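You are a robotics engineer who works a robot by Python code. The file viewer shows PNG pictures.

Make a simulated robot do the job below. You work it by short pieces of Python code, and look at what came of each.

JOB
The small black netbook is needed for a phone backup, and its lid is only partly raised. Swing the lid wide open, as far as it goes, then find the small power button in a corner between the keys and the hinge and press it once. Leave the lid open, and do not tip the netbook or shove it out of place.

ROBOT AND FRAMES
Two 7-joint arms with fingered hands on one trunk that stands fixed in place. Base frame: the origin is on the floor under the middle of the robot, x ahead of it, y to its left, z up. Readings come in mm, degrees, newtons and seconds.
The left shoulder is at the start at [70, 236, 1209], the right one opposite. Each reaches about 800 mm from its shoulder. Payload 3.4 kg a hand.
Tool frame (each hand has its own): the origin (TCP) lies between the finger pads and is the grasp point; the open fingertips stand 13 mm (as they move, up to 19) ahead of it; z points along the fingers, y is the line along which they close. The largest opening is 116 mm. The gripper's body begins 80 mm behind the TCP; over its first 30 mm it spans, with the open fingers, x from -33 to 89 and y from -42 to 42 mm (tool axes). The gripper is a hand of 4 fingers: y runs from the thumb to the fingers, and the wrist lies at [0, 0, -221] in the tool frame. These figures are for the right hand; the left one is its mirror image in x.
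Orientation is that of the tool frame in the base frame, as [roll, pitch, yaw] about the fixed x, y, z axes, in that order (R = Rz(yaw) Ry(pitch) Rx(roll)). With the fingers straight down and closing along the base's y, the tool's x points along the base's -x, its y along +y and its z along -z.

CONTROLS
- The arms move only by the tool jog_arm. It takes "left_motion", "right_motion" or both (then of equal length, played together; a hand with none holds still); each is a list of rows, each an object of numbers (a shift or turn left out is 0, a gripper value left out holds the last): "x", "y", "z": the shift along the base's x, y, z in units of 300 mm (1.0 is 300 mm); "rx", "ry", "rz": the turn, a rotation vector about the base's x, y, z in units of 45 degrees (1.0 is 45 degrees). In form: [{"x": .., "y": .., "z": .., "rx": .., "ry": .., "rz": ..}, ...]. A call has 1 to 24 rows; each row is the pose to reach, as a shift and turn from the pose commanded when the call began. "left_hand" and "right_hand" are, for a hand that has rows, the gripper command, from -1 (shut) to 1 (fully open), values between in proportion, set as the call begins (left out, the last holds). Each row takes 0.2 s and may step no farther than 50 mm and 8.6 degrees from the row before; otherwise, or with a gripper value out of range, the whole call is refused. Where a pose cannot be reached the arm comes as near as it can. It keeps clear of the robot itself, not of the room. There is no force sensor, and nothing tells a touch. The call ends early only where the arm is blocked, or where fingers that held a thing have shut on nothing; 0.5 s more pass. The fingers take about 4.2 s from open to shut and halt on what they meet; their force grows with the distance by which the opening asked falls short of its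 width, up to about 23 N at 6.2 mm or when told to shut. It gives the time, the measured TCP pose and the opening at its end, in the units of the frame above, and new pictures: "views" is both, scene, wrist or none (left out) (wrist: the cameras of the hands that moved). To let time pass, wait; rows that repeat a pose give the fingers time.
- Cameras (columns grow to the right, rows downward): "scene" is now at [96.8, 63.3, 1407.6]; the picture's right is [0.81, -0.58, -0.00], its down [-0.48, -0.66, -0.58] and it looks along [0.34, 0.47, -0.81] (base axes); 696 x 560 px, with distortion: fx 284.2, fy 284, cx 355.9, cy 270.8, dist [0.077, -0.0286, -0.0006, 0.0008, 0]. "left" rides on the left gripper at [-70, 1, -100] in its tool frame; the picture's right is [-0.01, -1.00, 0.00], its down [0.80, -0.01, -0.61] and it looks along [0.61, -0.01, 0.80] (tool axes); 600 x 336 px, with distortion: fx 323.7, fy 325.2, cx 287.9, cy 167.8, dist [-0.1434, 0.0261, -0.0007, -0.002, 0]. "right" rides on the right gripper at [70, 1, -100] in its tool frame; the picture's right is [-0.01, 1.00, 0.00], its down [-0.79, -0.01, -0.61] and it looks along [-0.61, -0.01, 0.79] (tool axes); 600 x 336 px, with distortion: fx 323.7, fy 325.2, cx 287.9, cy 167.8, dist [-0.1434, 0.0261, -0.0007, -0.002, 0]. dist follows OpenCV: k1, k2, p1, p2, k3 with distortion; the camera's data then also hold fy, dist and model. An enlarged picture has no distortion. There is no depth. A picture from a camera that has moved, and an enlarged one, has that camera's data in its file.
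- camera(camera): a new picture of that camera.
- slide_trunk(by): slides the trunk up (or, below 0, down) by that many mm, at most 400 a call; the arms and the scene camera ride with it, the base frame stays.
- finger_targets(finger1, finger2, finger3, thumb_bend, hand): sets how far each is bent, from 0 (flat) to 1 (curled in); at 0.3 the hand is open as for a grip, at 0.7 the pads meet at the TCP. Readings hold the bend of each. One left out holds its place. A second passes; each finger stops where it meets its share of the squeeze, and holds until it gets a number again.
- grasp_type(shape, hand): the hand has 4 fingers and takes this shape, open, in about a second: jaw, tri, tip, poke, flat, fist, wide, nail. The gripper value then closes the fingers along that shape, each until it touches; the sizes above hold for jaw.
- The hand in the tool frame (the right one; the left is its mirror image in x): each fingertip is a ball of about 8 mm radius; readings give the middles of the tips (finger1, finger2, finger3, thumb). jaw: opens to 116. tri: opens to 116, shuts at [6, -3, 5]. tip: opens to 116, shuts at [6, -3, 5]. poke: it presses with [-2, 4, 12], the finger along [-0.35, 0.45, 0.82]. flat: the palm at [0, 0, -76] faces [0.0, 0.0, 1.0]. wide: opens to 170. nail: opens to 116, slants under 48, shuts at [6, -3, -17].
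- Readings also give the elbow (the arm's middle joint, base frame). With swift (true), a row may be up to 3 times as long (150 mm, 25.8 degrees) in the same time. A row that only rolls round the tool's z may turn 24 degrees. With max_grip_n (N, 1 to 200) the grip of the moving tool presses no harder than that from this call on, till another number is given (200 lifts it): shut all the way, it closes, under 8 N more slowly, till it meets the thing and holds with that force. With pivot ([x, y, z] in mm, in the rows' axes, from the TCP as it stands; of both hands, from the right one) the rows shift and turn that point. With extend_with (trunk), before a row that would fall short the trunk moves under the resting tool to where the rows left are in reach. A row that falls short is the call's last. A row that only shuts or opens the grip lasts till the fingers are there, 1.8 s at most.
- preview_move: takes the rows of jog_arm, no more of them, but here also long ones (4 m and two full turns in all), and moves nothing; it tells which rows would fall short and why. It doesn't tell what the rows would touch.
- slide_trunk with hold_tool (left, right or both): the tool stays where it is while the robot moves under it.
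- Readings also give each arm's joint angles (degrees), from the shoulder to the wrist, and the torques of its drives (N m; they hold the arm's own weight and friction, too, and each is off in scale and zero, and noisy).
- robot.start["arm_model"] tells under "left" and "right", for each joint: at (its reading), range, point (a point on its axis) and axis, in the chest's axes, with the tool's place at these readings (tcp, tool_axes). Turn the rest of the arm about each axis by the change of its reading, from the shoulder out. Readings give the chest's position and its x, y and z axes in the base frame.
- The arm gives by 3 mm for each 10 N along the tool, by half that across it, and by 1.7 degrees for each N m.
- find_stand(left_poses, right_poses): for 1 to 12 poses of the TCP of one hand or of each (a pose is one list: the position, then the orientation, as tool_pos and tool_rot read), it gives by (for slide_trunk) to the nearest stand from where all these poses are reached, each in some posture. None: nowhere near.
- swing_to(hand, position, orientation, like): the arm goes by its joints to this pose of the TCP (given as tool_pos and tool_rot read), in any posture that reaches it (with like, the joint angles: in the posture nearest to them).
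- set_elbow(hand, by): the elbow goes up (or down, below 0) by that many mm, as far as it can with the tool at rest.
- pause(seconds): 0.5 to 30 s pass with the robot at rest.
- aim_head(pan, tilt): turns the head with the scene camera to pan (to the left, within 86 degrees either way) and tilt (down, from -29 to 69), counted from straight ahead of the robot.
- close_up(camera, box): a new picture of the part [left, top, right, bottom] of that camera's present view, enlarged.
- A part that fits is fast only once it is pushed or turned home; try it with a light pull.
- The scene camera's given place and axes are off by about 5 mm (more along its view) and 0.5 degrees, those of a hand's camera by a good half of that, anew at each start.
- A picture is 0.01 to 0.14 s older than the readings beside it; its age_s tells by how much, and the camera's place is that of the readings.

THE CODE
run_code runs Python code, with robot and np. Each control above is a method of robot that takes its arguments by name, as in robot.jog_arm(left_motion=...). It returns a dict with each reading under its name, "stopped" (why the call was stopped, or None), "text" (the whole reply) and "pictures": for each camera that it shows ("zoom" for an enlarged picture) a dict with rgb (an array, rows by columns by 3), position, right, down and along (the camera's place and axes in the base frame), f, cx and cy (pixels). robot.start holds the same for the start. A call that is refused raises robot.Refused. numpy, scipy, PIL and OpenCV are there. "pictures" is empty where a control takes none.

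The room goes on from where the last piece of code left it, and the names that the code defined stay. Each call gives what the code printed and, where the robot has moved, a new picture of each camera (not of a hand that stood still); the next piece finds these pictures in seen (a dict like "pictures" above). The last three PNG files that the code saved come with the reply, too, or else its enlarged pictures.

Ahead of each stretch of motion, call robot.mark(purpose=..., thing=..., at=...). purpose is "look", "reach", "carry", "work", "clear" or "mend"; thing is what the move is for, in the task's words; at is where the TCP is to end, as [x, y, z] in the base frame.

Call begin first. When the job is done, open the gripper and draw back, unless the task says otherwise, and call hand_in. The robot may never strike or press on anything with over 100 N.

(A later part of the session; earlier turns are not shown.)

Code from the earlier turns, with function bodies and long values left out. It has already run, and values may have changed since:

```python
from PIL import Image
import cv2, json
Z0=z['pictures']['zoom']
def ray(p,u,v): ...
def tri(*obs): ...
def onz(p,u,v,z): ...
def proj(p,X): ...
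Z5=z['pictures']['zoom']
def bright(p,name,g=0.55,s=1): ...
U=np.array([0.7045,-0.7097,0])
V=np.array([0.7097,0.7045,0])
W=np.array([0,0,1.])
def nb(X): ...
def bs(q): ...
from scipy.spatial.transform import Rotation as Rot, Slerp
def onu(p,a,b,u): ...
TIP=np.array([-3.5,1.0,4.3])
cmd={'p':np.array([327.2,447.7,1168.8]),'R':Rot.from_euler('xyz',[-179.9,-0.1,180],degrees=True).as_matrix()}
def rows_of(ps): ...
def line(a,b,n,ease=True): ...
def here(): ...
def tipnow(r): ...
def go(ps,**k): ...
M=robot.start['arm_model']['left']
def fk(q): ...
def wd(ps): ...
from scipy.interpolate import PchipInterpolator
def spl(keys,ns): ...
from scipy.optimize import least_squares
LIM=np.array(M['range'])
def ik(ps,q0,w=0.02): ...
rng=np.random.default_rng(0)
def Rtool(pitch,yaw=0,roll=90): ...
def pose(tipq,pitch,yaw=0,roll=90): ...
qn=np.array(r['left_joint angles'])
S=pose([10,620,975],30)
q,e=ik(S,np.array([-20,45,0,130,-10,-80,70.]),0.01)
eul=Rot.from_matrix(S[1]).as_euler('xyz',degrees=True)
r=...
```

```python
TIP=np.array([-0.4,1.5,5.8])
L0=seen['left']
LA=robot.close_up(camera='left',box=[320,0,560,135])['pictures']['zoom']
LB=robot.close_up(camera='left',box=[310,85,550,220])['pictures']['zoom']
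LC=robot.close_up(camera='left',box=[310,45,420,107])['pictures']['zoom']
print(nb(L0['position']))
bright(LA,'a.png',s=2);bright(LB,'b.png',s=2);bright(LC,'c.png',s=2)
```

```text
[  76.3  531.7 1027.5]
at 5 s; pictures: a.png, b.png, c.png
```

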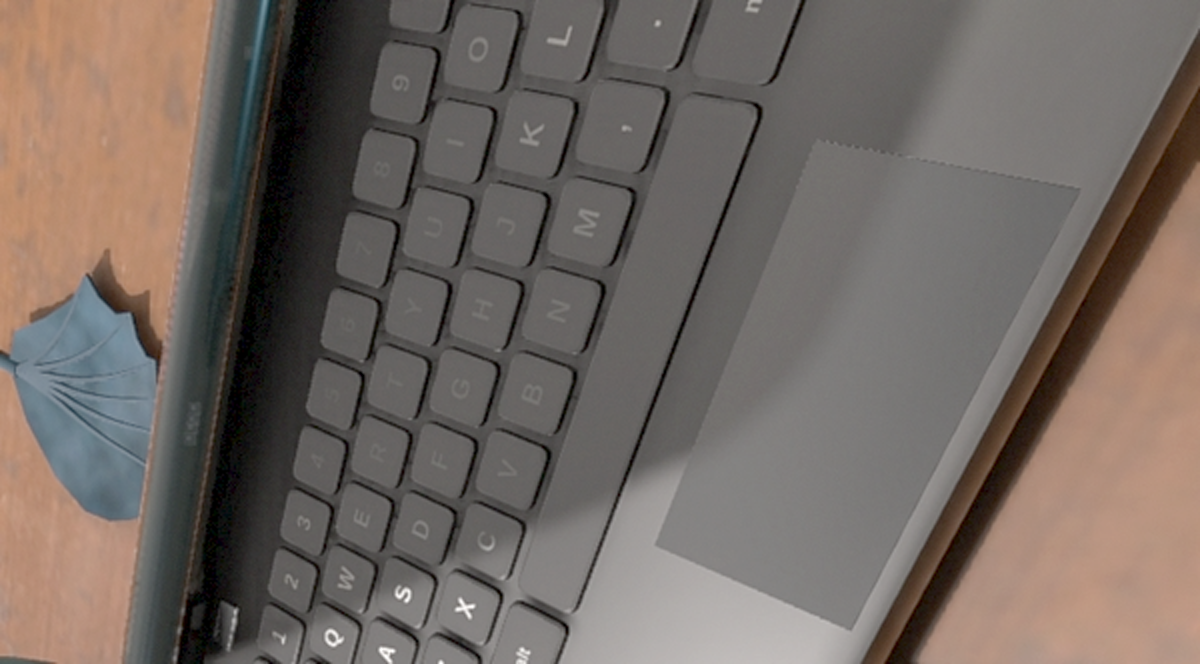

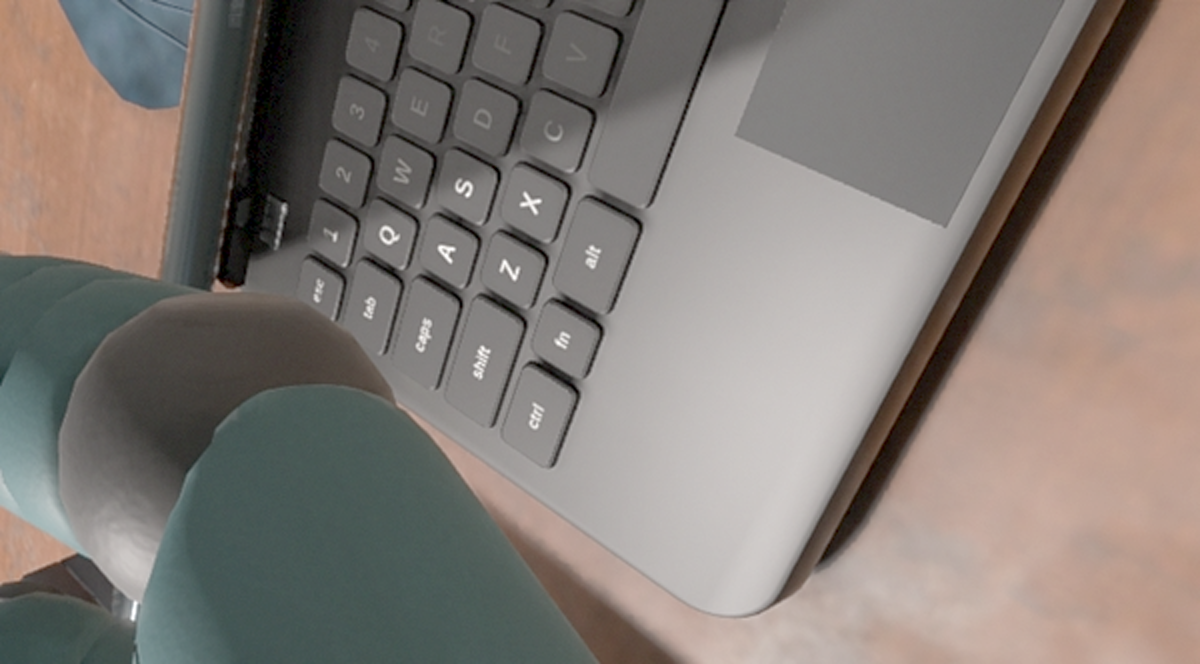

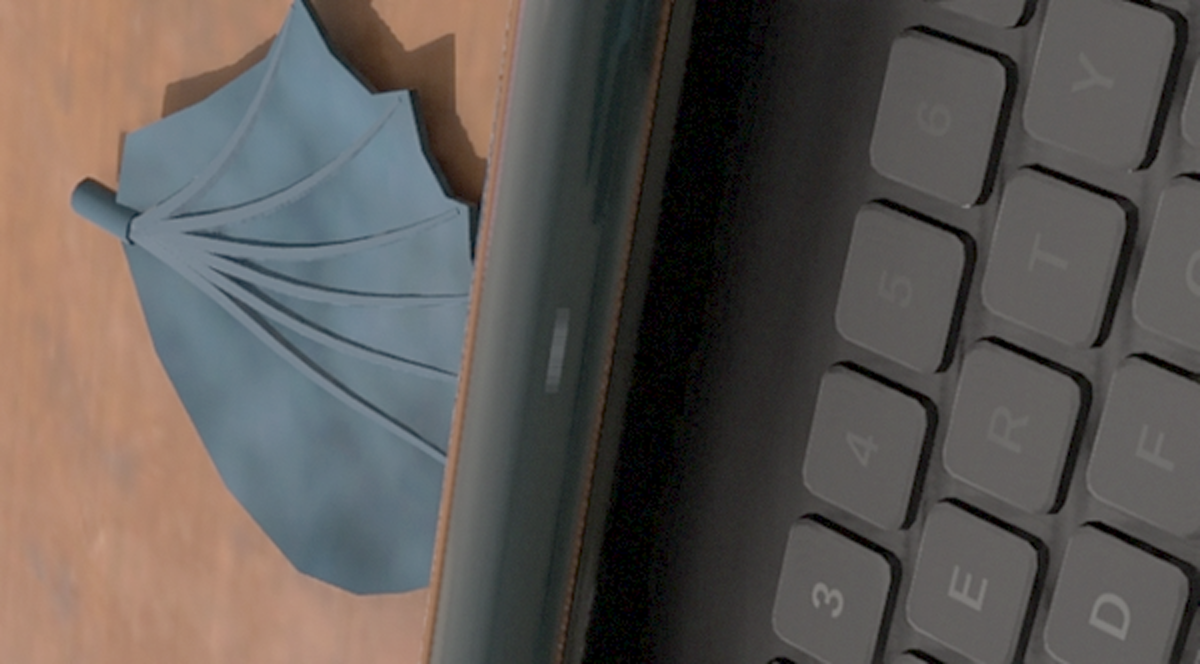

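```python
keysS={'esc':(149,210),'ctrl':(133,303),'Q':(189,238),'X':(225,290),'btn':(173,187),'padBL':(273,351),'padFL':(263,409),'M':(386,309),'K':(408,286),'L':(441,290),'O':(431,265),'9':(426,240),'8':(395,237)}
keysL={'esc':(LB,319,292),'ctrl':(LB,536,416),'Q':(LB,389,235),'X':(LB,531,203),'btn':(LB,272,222),'padBL':(LB,736,134),'padFL':(LB,947,228),'M':(LA,587,223),'K':(LA,532,134),'L':(LA,560,36),'O':(LA,479,49),'9':(LA,401,83),'8':(LA,381,169)}
keysR={'L':(915,17),'O':(955,78),'9':(1040,113),'8':(1143,45)}
for k in keysS:
    p,a,b=keysL[k]
    X,e=tri((Z0,*keysS[k]),(p,a/2,b/2));print(k,nb(X),e,nb(onz(p,a/2,b/2,775)))
    if k in keysR:
        X,e=tri((Z5,keysR[k][0]/2,keysR[k][1]/2),(p,a/2,b/2));print('    R',nb(X),e)
def vzline(p,a,b):
    o,d=ray(p,a,b);o=nb(o);d=nb(d);return o[1:],np.degrees(np.arctan2(-d[2],d[1]))
for nm,o in {'L outer':(LC,468/2,300/2),'L inner':(LC,625/2,300/2),'S outer':(Z0,380,160),'S inner':(Z0,380,181),'R outer':(Z5,1050/2,265/2),'R inner':(Z5,1025/2,213/2)}.items(): print(nm,vzline(*o))
```

```text
esc [-114.2  735.2  783.9] [2.6, 2.6] [-123.1  746.1  775. ]
ctrl [-111.   671.4  781. ] [2.8, 2.8] [-118.1  677.8  775. ]
Q [-90.2 719.9 782.4] [2.7, 2.7] [-97.2 729.  775. ]
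X [-66.4 688.3 780.7] [2.9, 2.9] [-72.  695.1 775. ]
btn [-104.8  755.6  782.9] [2.8, 2.8] [-112.5  766.7  775. ]
padBL [-37.4 656.4 775.4] [3.2, 3.2] [-40.2 659.4 775. ]
padFL [-37.2 618.2 775.9] [3.2, 3.2] [-40.5 620.8 775. ]
M [ 15.5 688.6 780.7] [3.0, 3.0] [ 11.8 695.  775. ]
K [ 25.8 710.7 774.6] [1.9, 1.9] [ 24.5 712.2 775. ]
L [ 42.6 710.9 774.4] [1.9, 1.9] [ 41.2 712.1 775. ]
    R [ 40.6 714.5 770.2] [0.8, 0.8]
O [ 36.7 734.  767.2] [1.3, 1.3] [ 37.  729.3 775. ]
    R [ 35.9 734.1 767.3] [1.0, 1.0]
9 [ 31.9 734.7 785.9] [2.3, 2.3] [ 28.6 746.6 775. ]
    R [ 27.9 749.6 770.6] [0.6, 0.6]
8 [ 15.9 734.7 785.7] [2.5, 2.5] [ 11.8 746.9 775. ]
    R [ 10.4 751.4 769. ] [0.5, 0.5]
L outer (array([ 531.7, 1027.5]), np.float64(42.37071811896668))
L inner (array([ 531.7, 1027.5]), np.float64(45.093051800920016))
S outer (array([ 113.3, 1407.6]), np.float64(42.688400774887405))
S inner (array([ 113.3, 1407.6]), np.float64(43.377640534709684))
R outer (array([ 356.2, 1267.9]), np.float64(49.42254215703795))
R inner (array([ 356.2, 1267.9]), np.float64(50.41092690237234))
at 5 s; pictures: none, as the robot has not moved
```

```python
def spl(keys,ns):
    keys=np.array(keys,float);t=np.r_[0,np.cumsum(ns)]
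    f=PchipInterpolator(t,keys)
    return [pose(k[:3],*k[3:]) for k in f(np.arange(1,t[-1]+1))]
A2=pose([-5,632,862],12)
path=line(here(),A2,6)
print(robot.preview_move(left_motion=rows_of(path+[pose([-5,675,865],12),pose([-5,770,930],25),pose([-5,880,895],45),pose([-110,765,800],75)]))['text'])
robot.mark(purpose='reach',thing='netbook lid',at=[float(x) for x in A2[0]])
r=go(path)
```

```text
every row is in reach
left fingertips at the last pose, as now bent (base frame): [[482.0, 607.0, 829.0], [455.0, 634.0, 829.0], [437.0, 616.0, 822.0], [466.0, 616.0, 800.0]]
tip [ -5.4 633.8 862.3] err [1.  1.5 0.4] thumb [-0.4, 1.5, 5.8] 
 q [-22.4, 36.3, -12.3, 111.4, -53.8, -65.9, 96.3] tau [2.5, 4.58, 3.4, 4.59, -0.76, -0.21, -0.05] elbow [13.2, 392.9, 990.8] chest [2.9, 1.9, 1209.0]
at 8 s; pictures: scene, left
```

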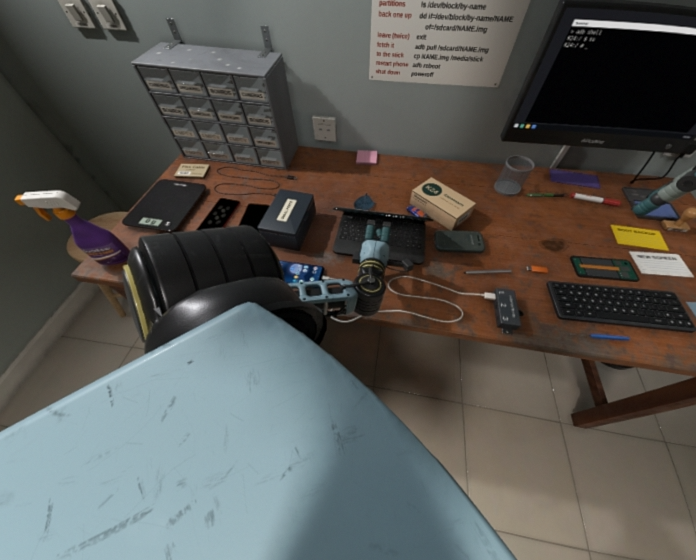

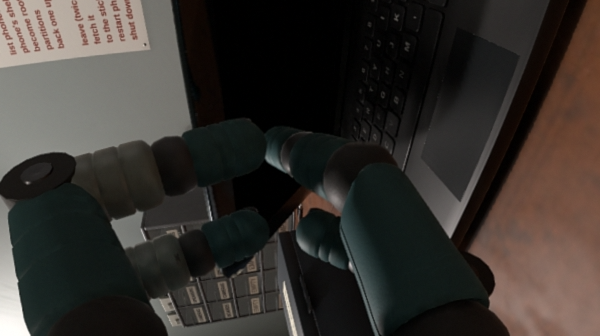

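```python
L1=seen['left']
LD=robot.close_up(camera='left',box=[150,0,400,140])['pictures']['zoom']
LE=robot.close_up(camera='left',box=[200,0,580,213])['pictures']['zoom']
S1=robot.close_up(camera='scene',box=[320,185,440,281])['pictures']['zoom']
print(nb(L1['position']))
bright(LD,'a.png',g=0.4,s=2);bright(LE,'b.png',g=0.45,s=2);bright(S1,'c.png')
```

```text
[ 64.3 530.1 884.4]
at 8 s; pictures: a.png, b.png, c.png
```

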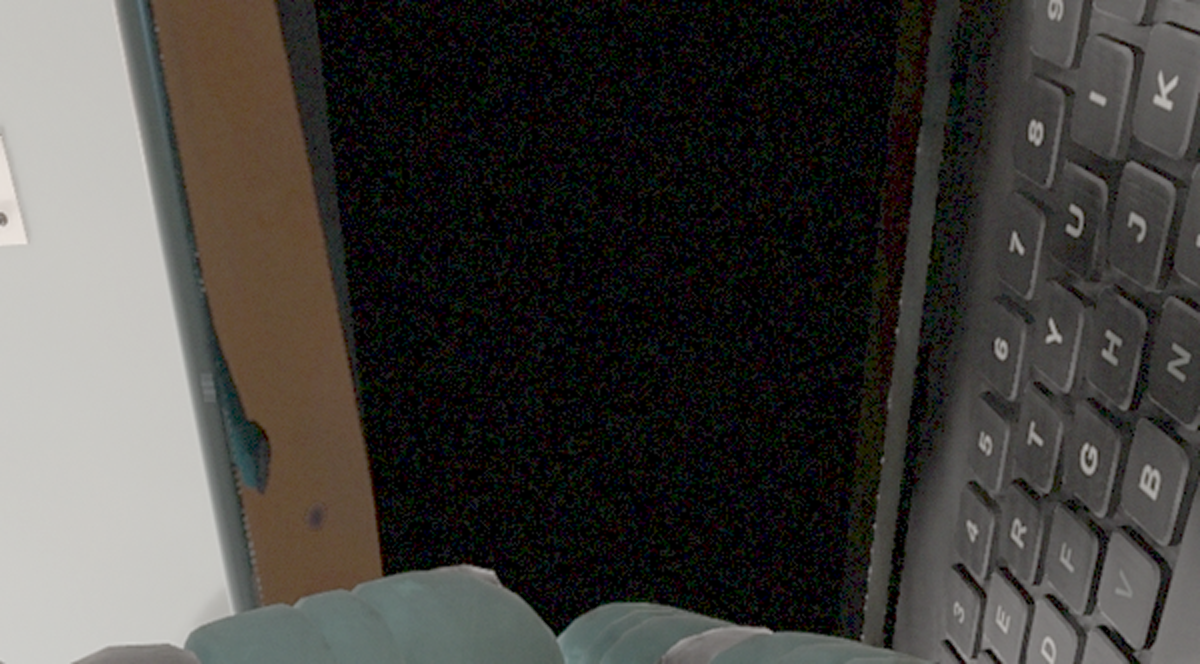

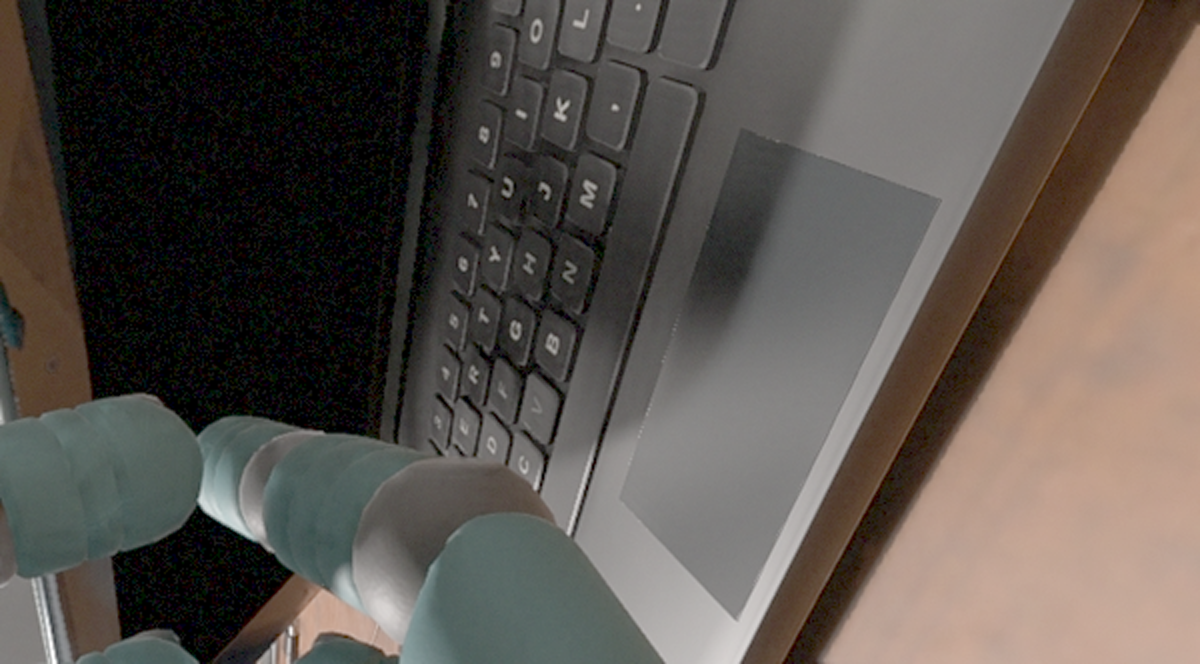

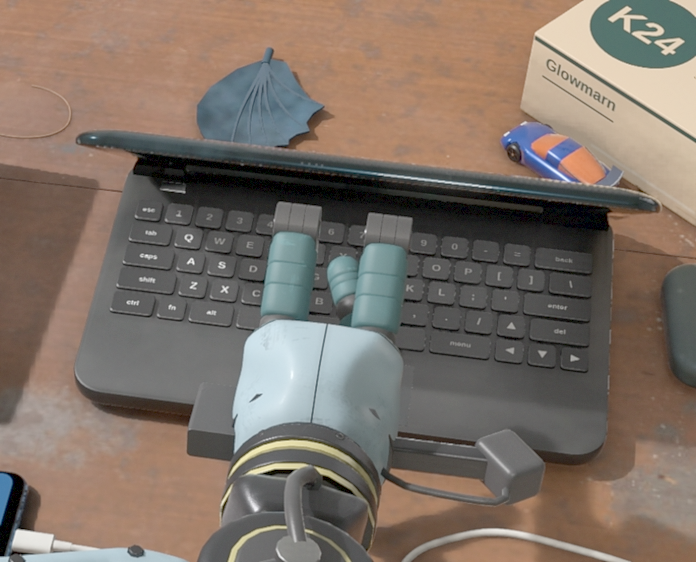

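```python
kA={'M':(587,223),'K':(532,134),'L':(560,36),'O':(479,49),'9':(401,83),'8':(381,169),'B':(533,393),'G':(461,388),'3':(304,522),'C':(487,541),'padBR':(814,141),'padFR':(1081,188),'padBL':(655,545),'padFL':(851,631)}
kE={'M':(589,194),'K':(562,109),'L':(581,19),'O':(536,30),'9':(496,60),'8':(484,134),'B':(553,343),'G':(516,329),'3':(437,422),'C':(524,465),'padBR':(741,128),'padFR':(942,199),'padBL':(620,498),'padFL':(738,620)}
K3={}
for k in kA:
    X,e=tri((LA,kA[k][0]/2,kA[k][1]/2),(LE,kE[k][0]/2,kE[k][1]/2));K3[k]=nb(X);print(k,nb(X),e)
def plane(p,a,b):
    o,d1=ray(p,*a);_,d2=ray(p,*b);n=np.cross(d1,d2);n/=np.linalg.norm(n);return nb(n),nb(n)@nb(o)
def edge(p1,p2,us=(-60,0,60)):
    return [np.linalg.solve(np.array([p1[0],p2[0],[1,0,0]]),[p1[1],p2[1],u]) for u in us]
h=lambda a,b:(a/2,b/2)
print('lid inner edge',edge(plane(LA,h(283,0),h(180,640)),plane(LD,h(153,0),h(260,595))))
print('front top edge',edge(plane(LA,h(1198,40),h(862,660)),plane(LE,h(1073,0),h(740,660))))
print('cam',vzline(LD,*h(316,517)),'lid bottom',vzline(LD,*h(900,330)),'hinge foot',vzline(LD,*h(922,330)))
for nm,o in {'lid left 1':(LE,*h(316,600)),'lid left 2':(LE,*h(262,655)),'lid left 3':(L1,235,274)}.items():print(nm,onu(*o,-133))
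```

```text
M [ 12.7 692.2 779.2] [0.3, 0.3]
K [ 25.2 709.1 779.3] [0.2, 0.2]
L [ 41.7 709.1 779.1] [0.2, 0.2]
O [ 37.6 725.6 779.7] [0.1, 0.1]
9 [ 29.3 742.6 779.6] [0.2, 0.2]
8 [ 12.8 742.9 779.6] [0.2, 0.2]
B [-20.  691.8 779.8] [0.4, 0.4]
G [-24.2 708.5 780. ] [0.3, 0.3]
3 [-68.8 740.9 781.4] [0.5, 0.5]
C [-52.7 691.3 780.3] [0.5, 0.5]
padBR [ 32.1 659.4 775.7] [0.2, 0.2]
padFR [ 32.2 621.  775. ] [0.4, 0.4]
padBL [-39.9 657.9 777.5] [0.5, 0.5]
padFL [-39.9 619.8 777.2] [0.5, 0.5]
lid inner edge [array([-60. , 661.7, 896.7]), array([  0. , 662.5, 896.5]), array([ 60. , 663.3, 896.2])]
front top edge [array([-60. , 617.1, 775.4]), array([  0. , 616.8, 775.4]), array([ 60. , 616.6, 775.4])]
cam (array([530.1, 884.4]), np.float64(-2.3530147992124673)) lid bottom (array([530.1, 884.4]), np.float64(22.11562858577636)) hinge foot (array([530.1, 884.4]), np.float64(22.98146515673509))
lid left 1 [-133.   737.3  817.6]
lid left 2 [-133.   715.9  841.2]
lid left 3 [-133.   668.6  891.1]
at 8 s; pictures: none, as the robot has not moved
```

```python
H=np.array([776.,782.]);RC=147.;UC=2.
def arc(th,rc=None,pitch=None):
    rc=RC if rc is None else rc
    t=np.radians(th)
    c=H+rc*np.array([-np.cos(t),np.sin(t)])+8*np.array([-np.sin(t),-np.cos(t)])
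    if pitch is None: pitch=np.interp(th,[45,90,135,160],[12,25,48,62])
    return pose([UC,c[0],c[1]],pitch)
path=[pose([-3,642,863],12),pose([0,653,867],12)]+[arc(t) for t in (42.5,45,47.5,50,53,56)]
robot.mark(purpose='work',thing='netbook lid',at=[float(x) for x in path[-1][0]])
r=go(path)
def snap(): return robot.close_up(camera='scene',box=[320,185,440,281])['pictures']['zoom']
def shift(A,Bp,box,m=25):
    a=cv2.GaussianBlur(cv2.cvtColor(A['rgb'],cv2.COLOR_RGB2GRAY).astype(np.float32),(0,0),1);b=cv2.GaussianBlur(cv2.cvtColor(Bp['rgb'],cv2.COLOR_RGB2GRAY).astype(np.float32),(0,0),1)
    x0,y0,x1,y1=box;X0=max(0,x0-m);Y0=max(0,y0-m)
    c=cv2.matchTemplate(b[Y0:y1+m,X0:x1+m],a[y0:y1,x0:x1],cv2.TM_CCOEFF_NORMED)
    j,i=np.unravel_index(c.argmax(),c.shape)
    sub=lambda l,m_,r_:0.5*(l-r_)/(l-2*m_+r_)
    dx=sub(*c[j,i-1:i+2]) if 0<i<c.shape[1]-1 else 0;dy=sub(*c[j-1:j+2,i]) if 0<j<c.shape[0]-1 else 0
    return np.array([X0+i+dx-x0,Y0+j+dy-y0]),round(float(c.max()),2)
BOX={'desk(cable)':(400,515,600,555),'desk(stain)':(630,440,690,530),'desk(phone)':(650,260,690,400),'arrows':(495,315,595,372),'FRcorner':(560,425,615,468),'back':(500,245,600,275),'ctrl':(110,270,200,322)}
def check(S):
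    for k,b in BOX.items(): print('  ',k,*shift(Z0,S,b))
S2=snap();check(S2)
```

```text
tip [  2.4 686.5 896. ] err [-0.1 -0.5 -1.1] thumb [-0.5, -0.8, 6.1] 
 q [-15.5, 40.6, -7.7, 111.6, -39.0, -64.6, 86.1] tau [6.05, 6.52, 5.33, 5.16, -1.48, 0.16, 0.01] elbow [41.3, 410.6, 996.3] chest [3.1, 2.3, 1209.2]
   desk(cable) [-1.1 -0.3] 0.89
   desk(stain) [-25.    8.4] 0.59
   desk(phone) [ 0.1 -0.5] 0.97
   arrows [-0.7 -0.5] 0.41
   FRcorner [-1.9  0.1] 0.69
   back [15.9 23.1] 0.5
   ctrl [-0.8 -0.2] 0.96
at 10 s; pictures: scene, left, 027_zoom.png
```

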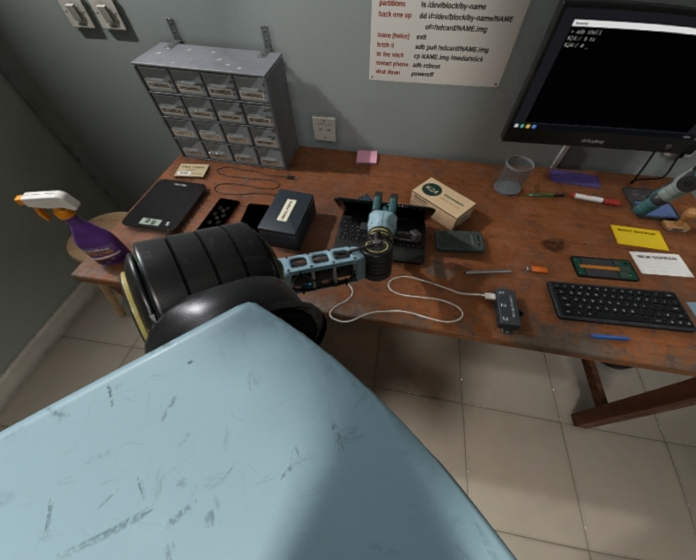

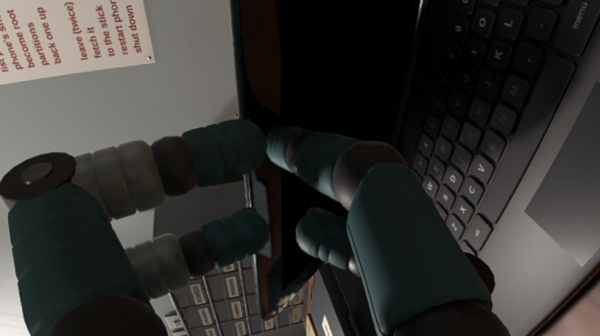

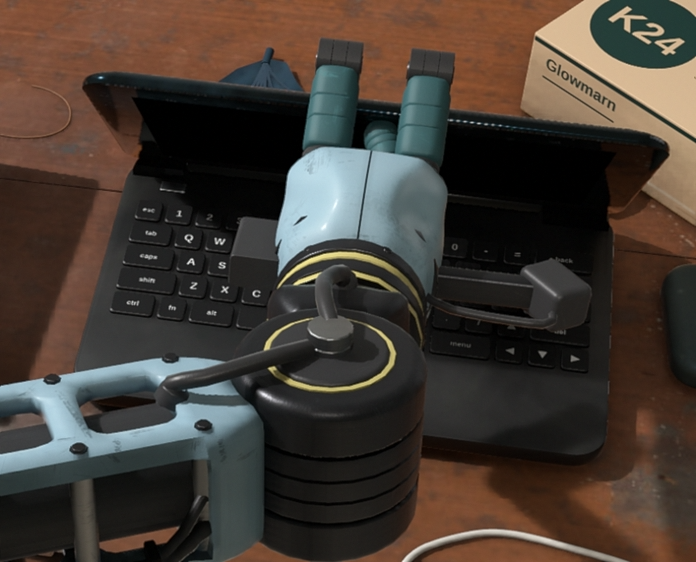

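```python
L2=seen['left']
path=[arc(t) for t in (58.5,62,66,70,74,78,82,86,90,94,98,101.5,104)]
robot.mark(purpose='work',thing='netbook lid',at=[float(x) for x in path[-1][0]])
r=go(path)
S3=snap();check(S3)
S3w=robot.close_up(camera='scene',box=[310,145,460,266])['pictures']['zoom']
```

```text
tip [  3.9 803.8 923.9] err [ 0.7 -0.1 -0.7] thumb [-1.7, -0.4, 6.5] 
 q [9.2, 48.2, -5.9, 92.8, 0.9, -62.0, 61.0] tau [9.13, 7.82, 5.13, 3.16, -0.71, 0.34, -0.05] elbow [127.5, 436.7, 1032.4] chest [3.3, 2.0, 1209.5]
   desk(cable) [-1.1  0. ] 1.0
   desk(stain) [-1.1  0.3] 0.85
   desk(phone) [-1.4 -0.7] 0.65
   arrows [-1.3  0.1] 0.89
   FRcorner [-1.1 -0.1] 0.99
   back [  3.2 -23.2] 0.63
   ctrl [-1.1  0.2] 0.98
at 13 s; pictures: scene, left, 030_zoom.png, 031_zoom.png
```

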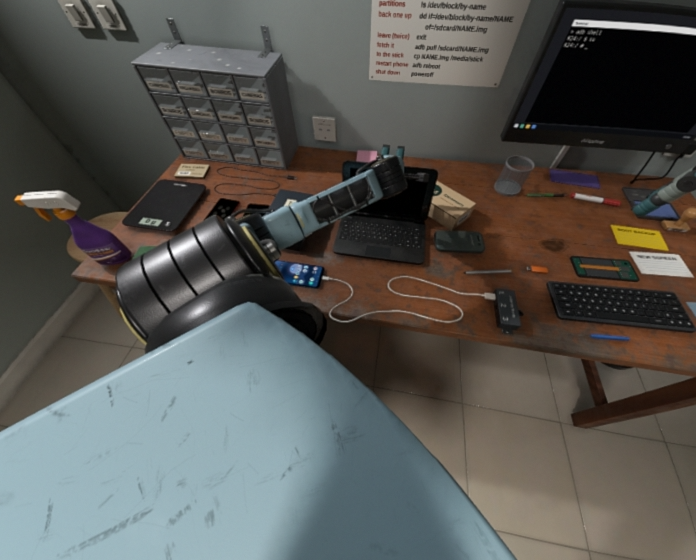

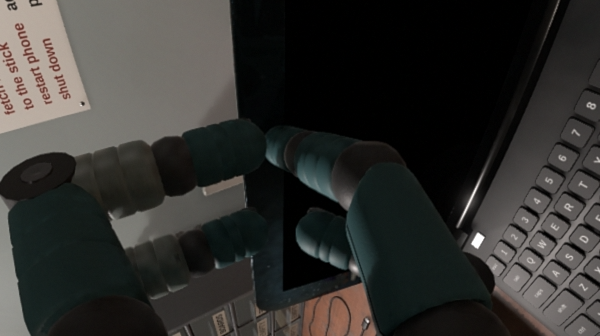

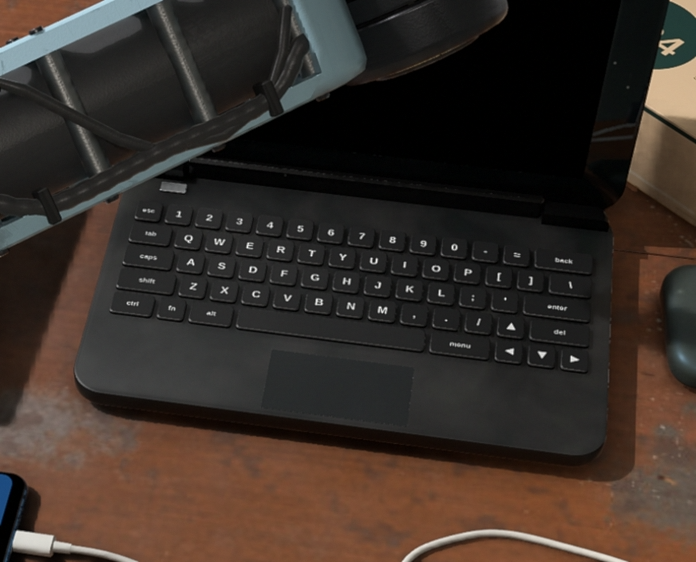

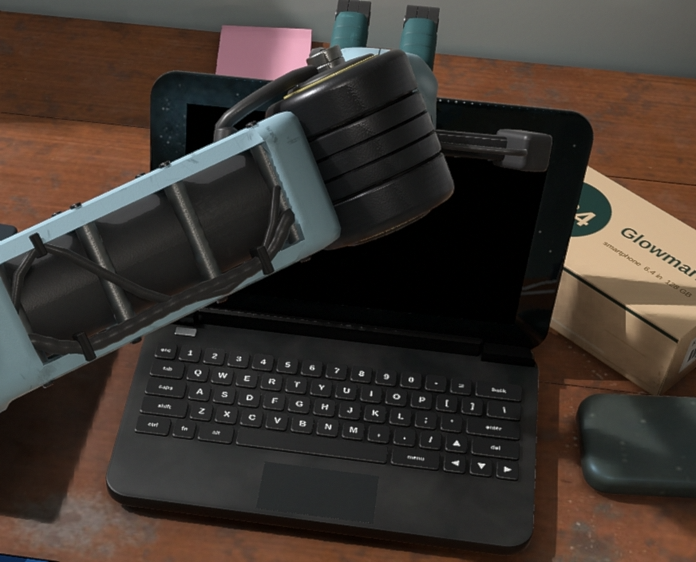

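```python
L3=seen['left']
LF=robot.close_up(camera='left',box=[440,205,560,272])['pictures']['zoom'];bright(LF,'a.png',s=2,g=0.7)
path=[arc(t) for t in (106.5,110,113.5,116.5,118)]
robot.mark(purpose='work',thing='netbook lid',at=[float(x) for x in path[-1][0]])
r=go(path)
BOX={'desk(cable)':(400,515,600,555),'desk(plug)':(25,520,130,560),'arrows':(495,315,595,372),'FRcorner':(560,425,615,468),'FLcorner':(65,360,120,410),'back':(500,245,600,275),'ctrl':(110,270,200,322)}
def check(S):
    for k,b in BOX.items(): print('  ',k,*shift(S3,S,b))
S4=snap();check(S4)
def wide(): return robot.close_up(camera='scene',box=[310,145,460,266])['pictures']['zoom']
S4w=wide();bright(S4w,'b.png',g=0.7)
```

```text
tip [  4.7 838.  912.7] err [ 1.5 -0.5 -1. ] thumb [-1.7, -0.4, 6.5] 
 q [21.6, 46.6, -9.3, 78.8, 10.0, -61.1, 50.9] tau [10.33, 6.88, 4.28, 3.37, -0.41, 0.3, -0.05] elbow [167.7, 432.1, 1040.4] chest [3.7, 1.3, 1208.7]
   desk(cable) [0.  0.1] 1.0
   desk(plug) [-0.3  0.2] 1.0
   arrows [0.1 0. ] 1.0
   FRcorner [0.1 0.1] 1.0
   FLcorner [-0.2  0.1] 1.0
   back [ 0.1 -0. ] 0.99
   ctrl [-0.1  0. ] 1.0
at 14 s; pictures: scene, left, a.png, b.png
```

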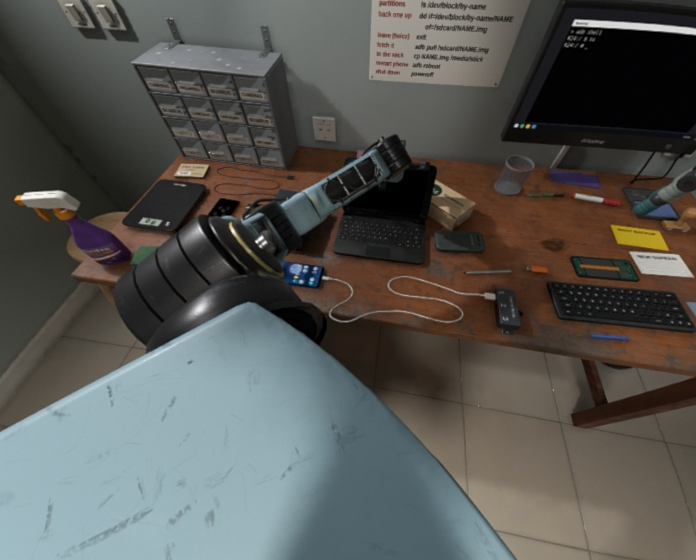

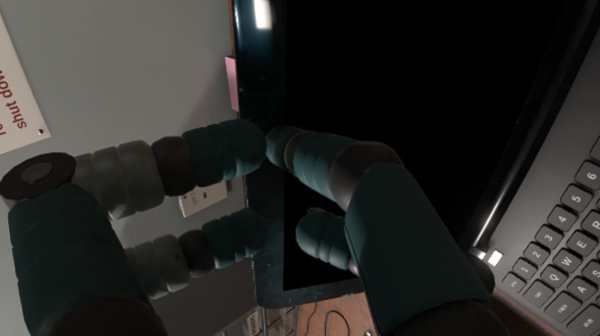

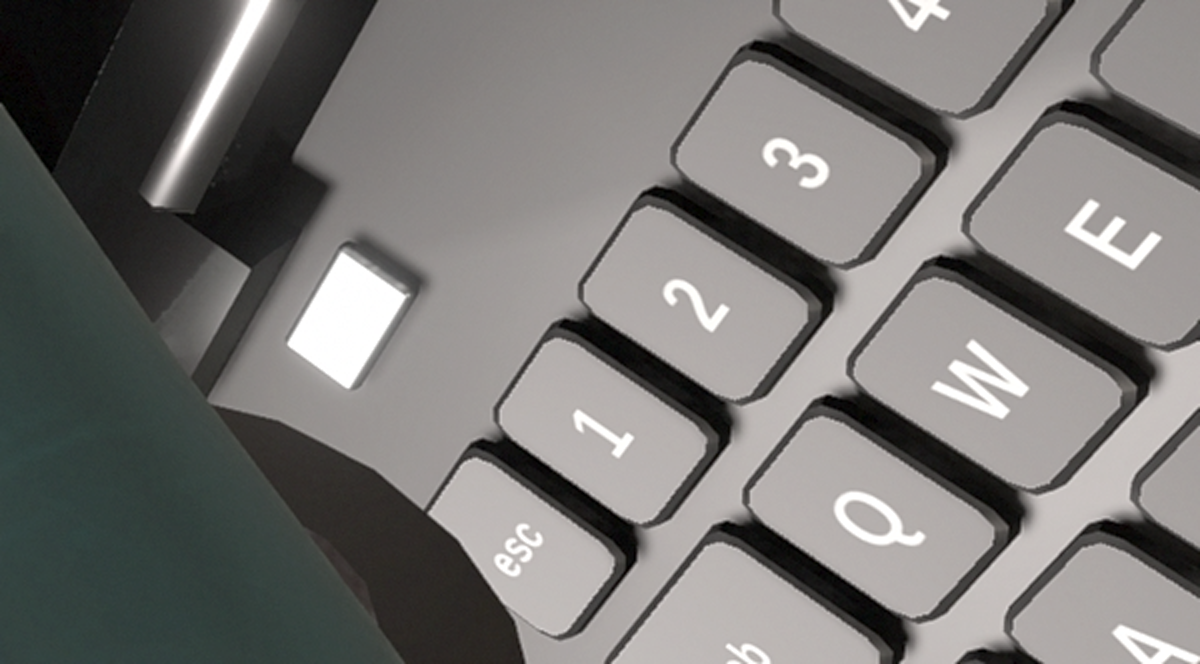

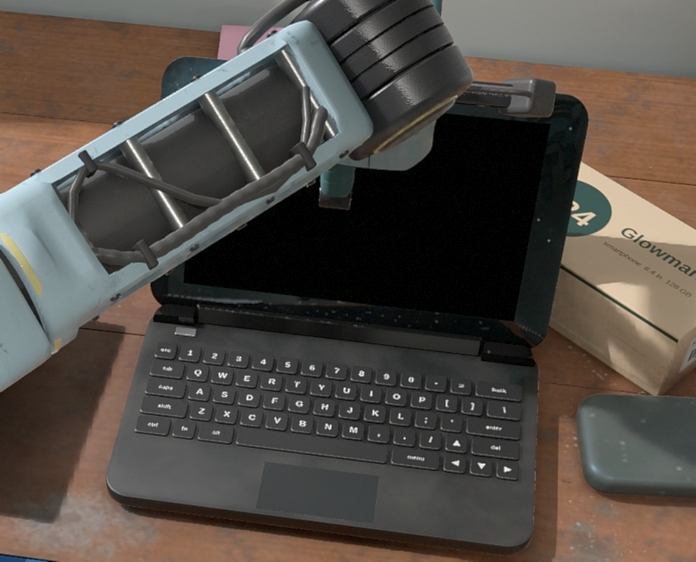

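```python
LG=robot.close_up(camera='left',box=[455,220,575,287])['pictures']['zoom']
th=118
robot.mark(purpose='work',thing='netbook lid',at=[float(x) for x in arc(136)[0]])
snaps={}
while th<135:
    r=go([arc(th+2.25),arc(th+4.5)]);th+=4.5
    S=snap();snaps[th]=S
    d0=shift(S3,S,BOX['desk(cable)'])[0]
    ds=np.array([shift(S3,S,BOX[k])[0]-d0 for k in ('arrows','FRcorner','FLcorner','back','ctrl')])
    print(th,ds.round(1).tolist())
    if np.abs(ds).max()>0.9 or r['stopped'] or np.linalg.norm(np.array(r['left_fingertips'][3])-[-1.7,-0.4,6.5])>2: break
S5w=wide();bright(S5w,'b.png',g=0.7);bright(LG,'a.png',s=2,g=0.7)
```

```text
tip [  3.5 849.  909.8] err [ 1.6  0.  -0.1] thumb [-0.8, 1.0, 5.8] 
 q [25.4, 45.9, -10.3, 73.9, 12.3, -60.8, 47.5] tau [10.72, 7.3, 4.62, 3.55, -0.53, 0.35, -0.02] elbow [179.2, 429.4, 1044.6] chest [4.1, 1.4, 1208.7]
122.5 [[0.0, -0.1], [-0.0, -0.0], [-0.3, -0.2], [0.1, -0.2], [-0.2, -0.1]]
tip [  3.3 858.5 902.6] err [ 1.8  0.8 -0.2] thumb [-1.0, -0.5, 5.8] 
 q [30.0, 44.6, -11.5, 67.7, 14.2, -60.2, 43.8] tau [10.86, 7.48, 3.98, 3.63, -0.45, 0.39, -0.01] elbow [194.8, 422.8, 1049.0] chest [4.1, 1.4, 1208.7]
127.0 [[0.1, -0.2], [0.1, -0.2], [-0.4, -0.2], [0.1, -0.3], [-0.2, -0.2]]
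tip [  4.6 867.8 897.4] err [ 2.7 -0.1  1.4] thumb [-1.0, -0.5, 5.8] 
 q [34.5, 43.2, -12.4, 61.1, 15.9, -59.2, 40.2] tau [11.83, 6.2, 3.34, 3.78, -0.42, 0.57, -0.01] elbow [208.7, 420.8, 1056.3] chest [3.8, 1.1, 1208.7]
131.5 [[1.4, -6.7], [3.9, -10.7], [-0.1, -9.7], [0.5, -3.0], [0.1, -6.5]]
at 17 s; pictures: scene, left, b.png, a.png
```

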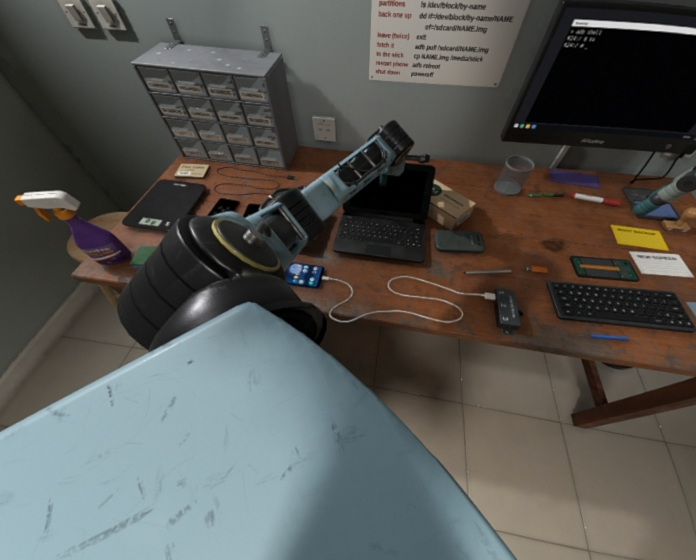

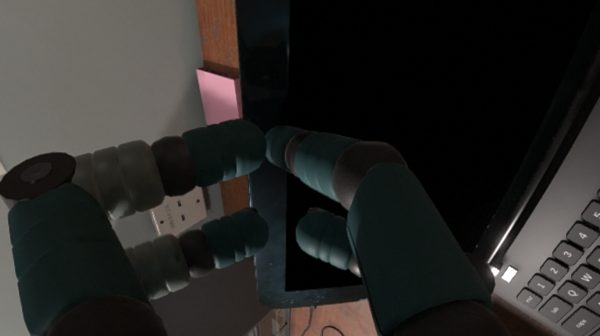

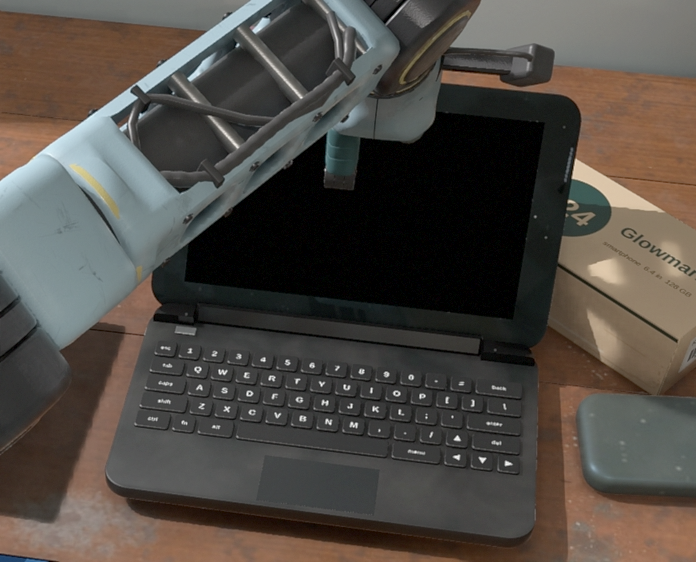

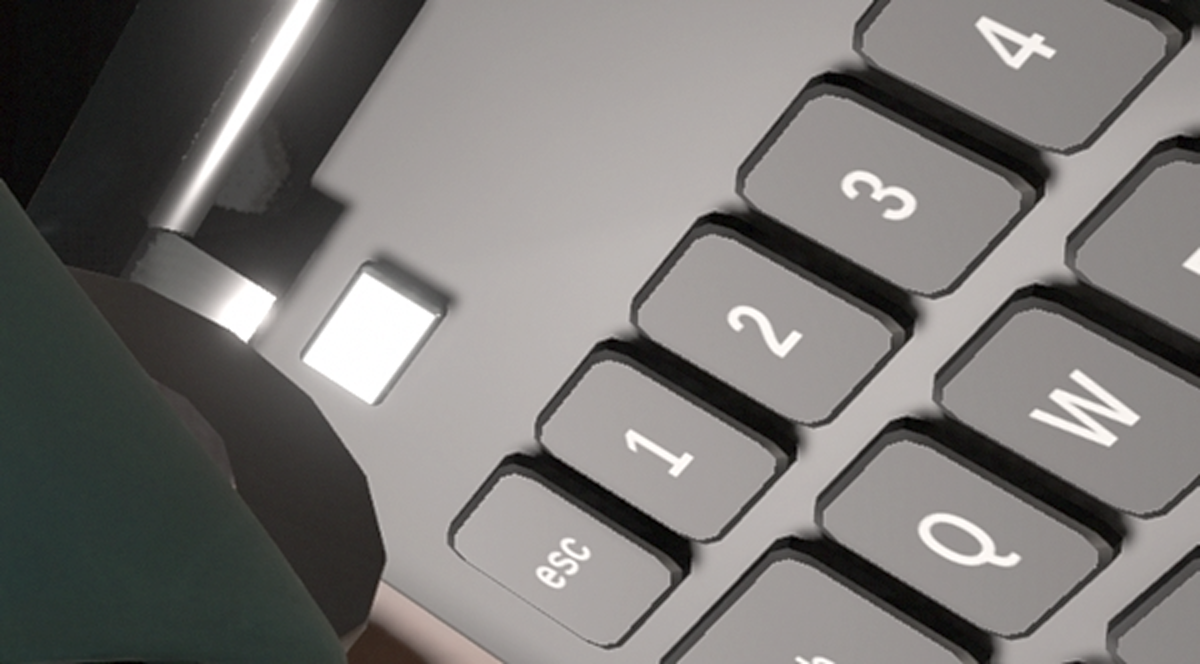

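```python
oB={'btn':(272,222),'1':(331,236),'2':(344,173),'3':(357,112),'Q':(389,235),'W':(403,171),'esc':(319,292)}
oF={'btn':(348,319),'1':(604,432),'2':(695,304),'3':(797,163),'Q':(874,518),'W':(983,383),'esc':(518,549),'b1':(345,248),'b2':(408,292),'b3':(350,389),'b4':(287,344),'hingeTop':(250,268),'hingeFoot':(328,183)}
oG={'btn':(369,337),'1':(659,452),'2':(763,331),'3':(879,195),'Q':(964,543),'W':(1088,409),'esc':(563,562),'b1':(366,271),'b2':(435,316),'b3':(370,404),'b4':(303,359),'hingeTop':(275,298),'hingeFoot':(348,206)}
for k in oF:
    obs=[(LF,*h(*oF[k])),(LG,*h(*oG[k]))]
    X2,e2=tri(*obs)
    s=f'{k} FG {nb(X2)} {e2}'
    if k in oB:
        X,e=tri(*obs,(LB,*h(*oB[k])));s+=f'  all {nb(X)} {e}'
    print(s,'| z780',nb(onz(*obs[0],780)),nb(onz(*obs[1],780)))
print('thumb proj',proj(seen['left'],bs(tipnow(r))))
R_=Rot.from_euler('xyz',r['left_tool_rot'],degrees=True).as_matrix()
LT=robot.close_up(camera='left',box=[170,100,400,280])['pictures']['zoom']
im=cv2.resize((255*(LT['rgb']/255.)**0.5).astype(np.uint8),None,fx=2,fy=2)
for t in r['left_fingertips']:
    X=np.array(r['left_tool_pos'])+R_@np.array(t);c=proj(LT,X)[0]*2;rad=2*LT['f']*8/((X-LT['position'])@LT['along'])
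    cv2.circle(im,(int(c[0]),int(c[1])),int(rad),(255,0,0),1)
Image.fromarray(im).save('a.png')
```

```text
btn FG [-112.2  763.1  775.9] [0.4, 0.4]  all [-109.4  762.6  779.1] [0.6, 0.5, 0.1] | z780 [-108.  762.  780.] [-109.1  763.   780. ]
1 FG [-105.1  742.5  776.7] [0.4, 0.4]  all [-103.1  742.4  779.2] [0.6, 0.4, 0.2] | z780 [-101.8  742.   780. ] [-102.9  742.7  780. ]
2 FG [-88.4 742.6 776.9] [0.4, 0.4]  all [-85.8 742.5 779.9] [0.4, 0.7, 0.4] | z780 [-85.4 742.1 780. ] [-86.5 742.8 780. ]
3 FG [-72.  742.7 776.5] [0.4, 0.4]  all [-69.7 742.6 779.7] [0.5, 0.5, 0.1] | z780 [-69.  742.2 780. ] [-70.  742.9 780. ]
Q FG [-95.9 725.4 777.7] [0.5, 0.5]  all [-94.3 725.4 779.6] [0.5, 0.6, 0.2] | z780 [-93.4 725.2 780. ] [-94.7 725.7 780. ]
W FG [-80.4 725.7 776.3] [0.3, 0.3]  all [-77.7 726.  779.7] [0.4, 0.6, 0.3] | z780 [-77.2 725.5 780. ] [-78.  726.3 780. ]
esc FG [-121.7  742.5  776.9] [0.4, 0.4]  all [-119.7  742.4  779.2] [0.5, 0.4, 0.1] | z780 [-118.3  742.   780. ] [-119.4  742.7  780. ]
b1 FG [-104.9  766.   776.6] [0.5, 0.5] | z780 [-101.3  765.   780. ] [-102.6  765.9  780. ]
b2 FG [-105.2  760.   776.4] [0.6, 0.6] | z780 [-101.4  759.2  780. ] [-102.9  760.1  780. ]
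b3 FG [-119.5  760.1  775.4] [0.4, 0.4] | z780 [-114.8  759.   780. ] [-115.9  760.1  780. ]
b4 FG [-118.7  766.1  776.3] [0.3, 0.3] | z780 [-114.9  765.1  780. ] [-115.7  766.   780. ]
hingeTop FG [-107.8  770.1  783. ] [0.4, 0.4] | z780 [-109.9  770.9  780. ] [-111.1  770.3  780. ]
hingeFoot FG [-99.7 769.8 776.4] [0.4, 0.4] | z780 [-96.2 768.7 780. ] [-97.2 769.6 780. ]
thumb proj [[285.4 141.9]]
at 17 s; pictures: a.png
```

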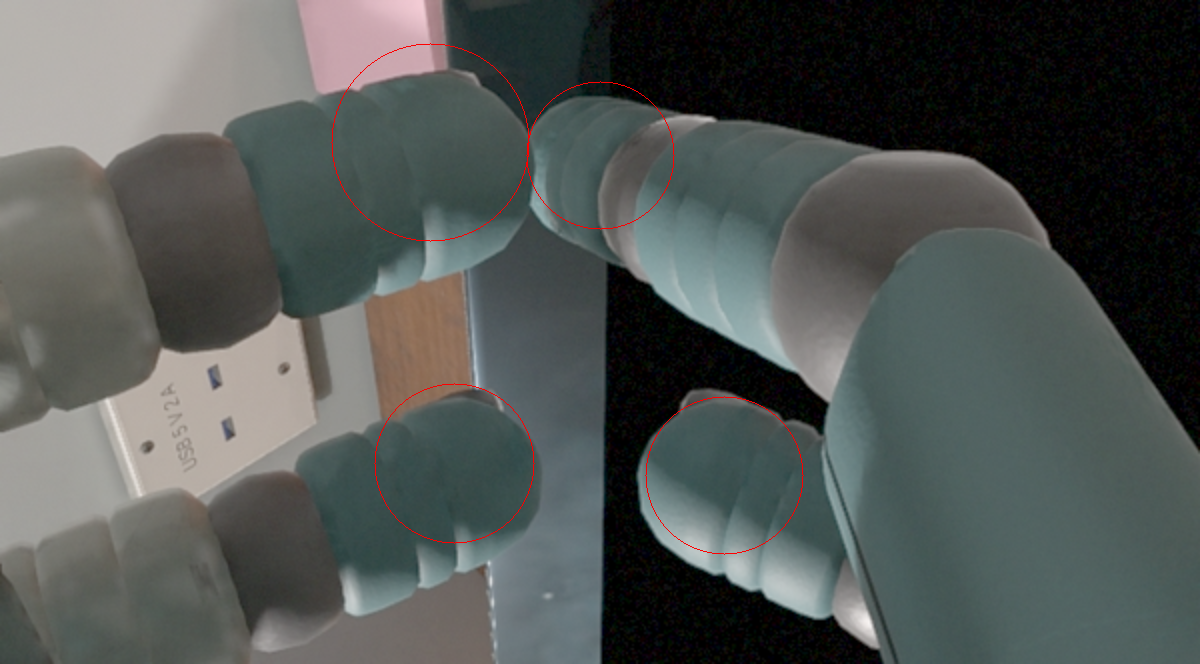

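```python
a126=arc(125.5);t126=nb(a126[0]+a126[1]@TIP)
path=[arc(130.3,pitch=46),arc(129,pitch=46),arc(127.5,pitch=46),arc(125.5,pitch=46.5)]+spl([[*t126,46.5],[-25,825,900,53],[-90,770,850,68],[-108,759.5,803,72]],[3,4,4])
nL=np.array([-np.sin(np.radians(129)),-np.cos(np.radians(129))])
for p,R in path:
    pts=[nb(p+R@np.array(t)) for t in (TIP,[-19,13,-20.6],[19,56,-42],[-19,56,-42],[-89,20,-90])]
    print(pts[0],[round(float((x[1:]-H)@nL),0) for x in pts])
pv=robot.preview_move(left_motion=rows_of(path+[pose([-108,759.5,780],72)]));print(pv['text'])
if pv['text'].startswith('every row'):
    robot.mark(purpose='reach',thing='power button',at=[float(x) for x in path[-1][0]])
    r=go(path)
    S6=snap();check(S6)
    LH=robot.close_up(camera='left',box=[215,60,395,161])['pictures']['zoom']
    bright(S6,'b.png',g=0.7);bright(LH,'a.png',s=2,g=0.6)
```

```text
[  2.  865.  899.3] [5.0, 29.0, 45.0, 45.0, 97.0]
[  2.  862.3 901.3] [8.0, 33.0, 49.0, 49.0, 101.0]
[  2.  859.1 903.5] [12.0, 37.0, 53.0, 53.0, 105.0]
[  2.  854.8 906.3] [17.0, 42.0, 57.0, 57.0, 110.0]
[ -5.1 846.  905.5] [23.0, 48.0, 62.0, 62.0, 115.0]
[-14.2 836.  903.2] [30.0, 53.0, 66.0, 66.0, 120.0]
[-25. 825. 900.] [36.0, 59.0, 69.0, 69.0, 125.0]
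[-40.3 810.8 892.5] [43.0, 64.0, 72.0, 72.0, 128.0]
[-59.7 794.  879.3] [47.0, 67.0, 71.0, 71.0, 129.0]
[-78.  778.9 864. ] [49.0, 68.0, 68.0, 68.0, 127.0]
[-90. 770. 850.] [47.0, 65.0, 63.0, 63.0, 122.0]
[-96.8 765.9 838. ] [43.0, 60.0, 57.0, 57.0, 116.0]
[-102.5  762.5  826.1] [38.0, 55.0, 50.0, 50.0, 110.0]
[-106.5  760.3  814.5] [33.0, 49.0, 43.0, 43.0, 103.0]
[-108.   759.5  803. ] [26.0, 42.0, 36.0, 36.0, 96.0]
every row is in reach
left fingertips at the last pose, as now bent (base frame): [[478.0, 600.0, 809.0], [451.0, 627.0, 809.0], [434.0, 610.0, 801.0], [463.0, 610.0, 779.0]]
tip [-107.6  758.1  802. ] err [ 0.2  0.5 -0.4] thumb [-1.0, -0.5, 5.8] 
 q [9.3, 52.6, 1.1, 70.3, 42.4, -72.0, 30.1] tau [7.23, 10.08, 4.62, 3.35, -0.16, 0.13, -0.02] elbow [125.3, 449.9, 1048.0] chest [2.7, 2.7, 1209.0]
   desk(cable) [ 0.  -0.4] 0.88
   desk(plug) [-0.5 -0.7] 0.99
   arrows [ 0.6 -0.8] 0.96
   FRcorner [-1.4 -1.2] 0.9
   FLcorner [-0.1 -0.8] 1.0
   back [ 0.7 -0.9] 0.92
   ctrl [-0.1 -0.9] 0.94
at 21 s; pictures: scene, left, b.png, a.png
```

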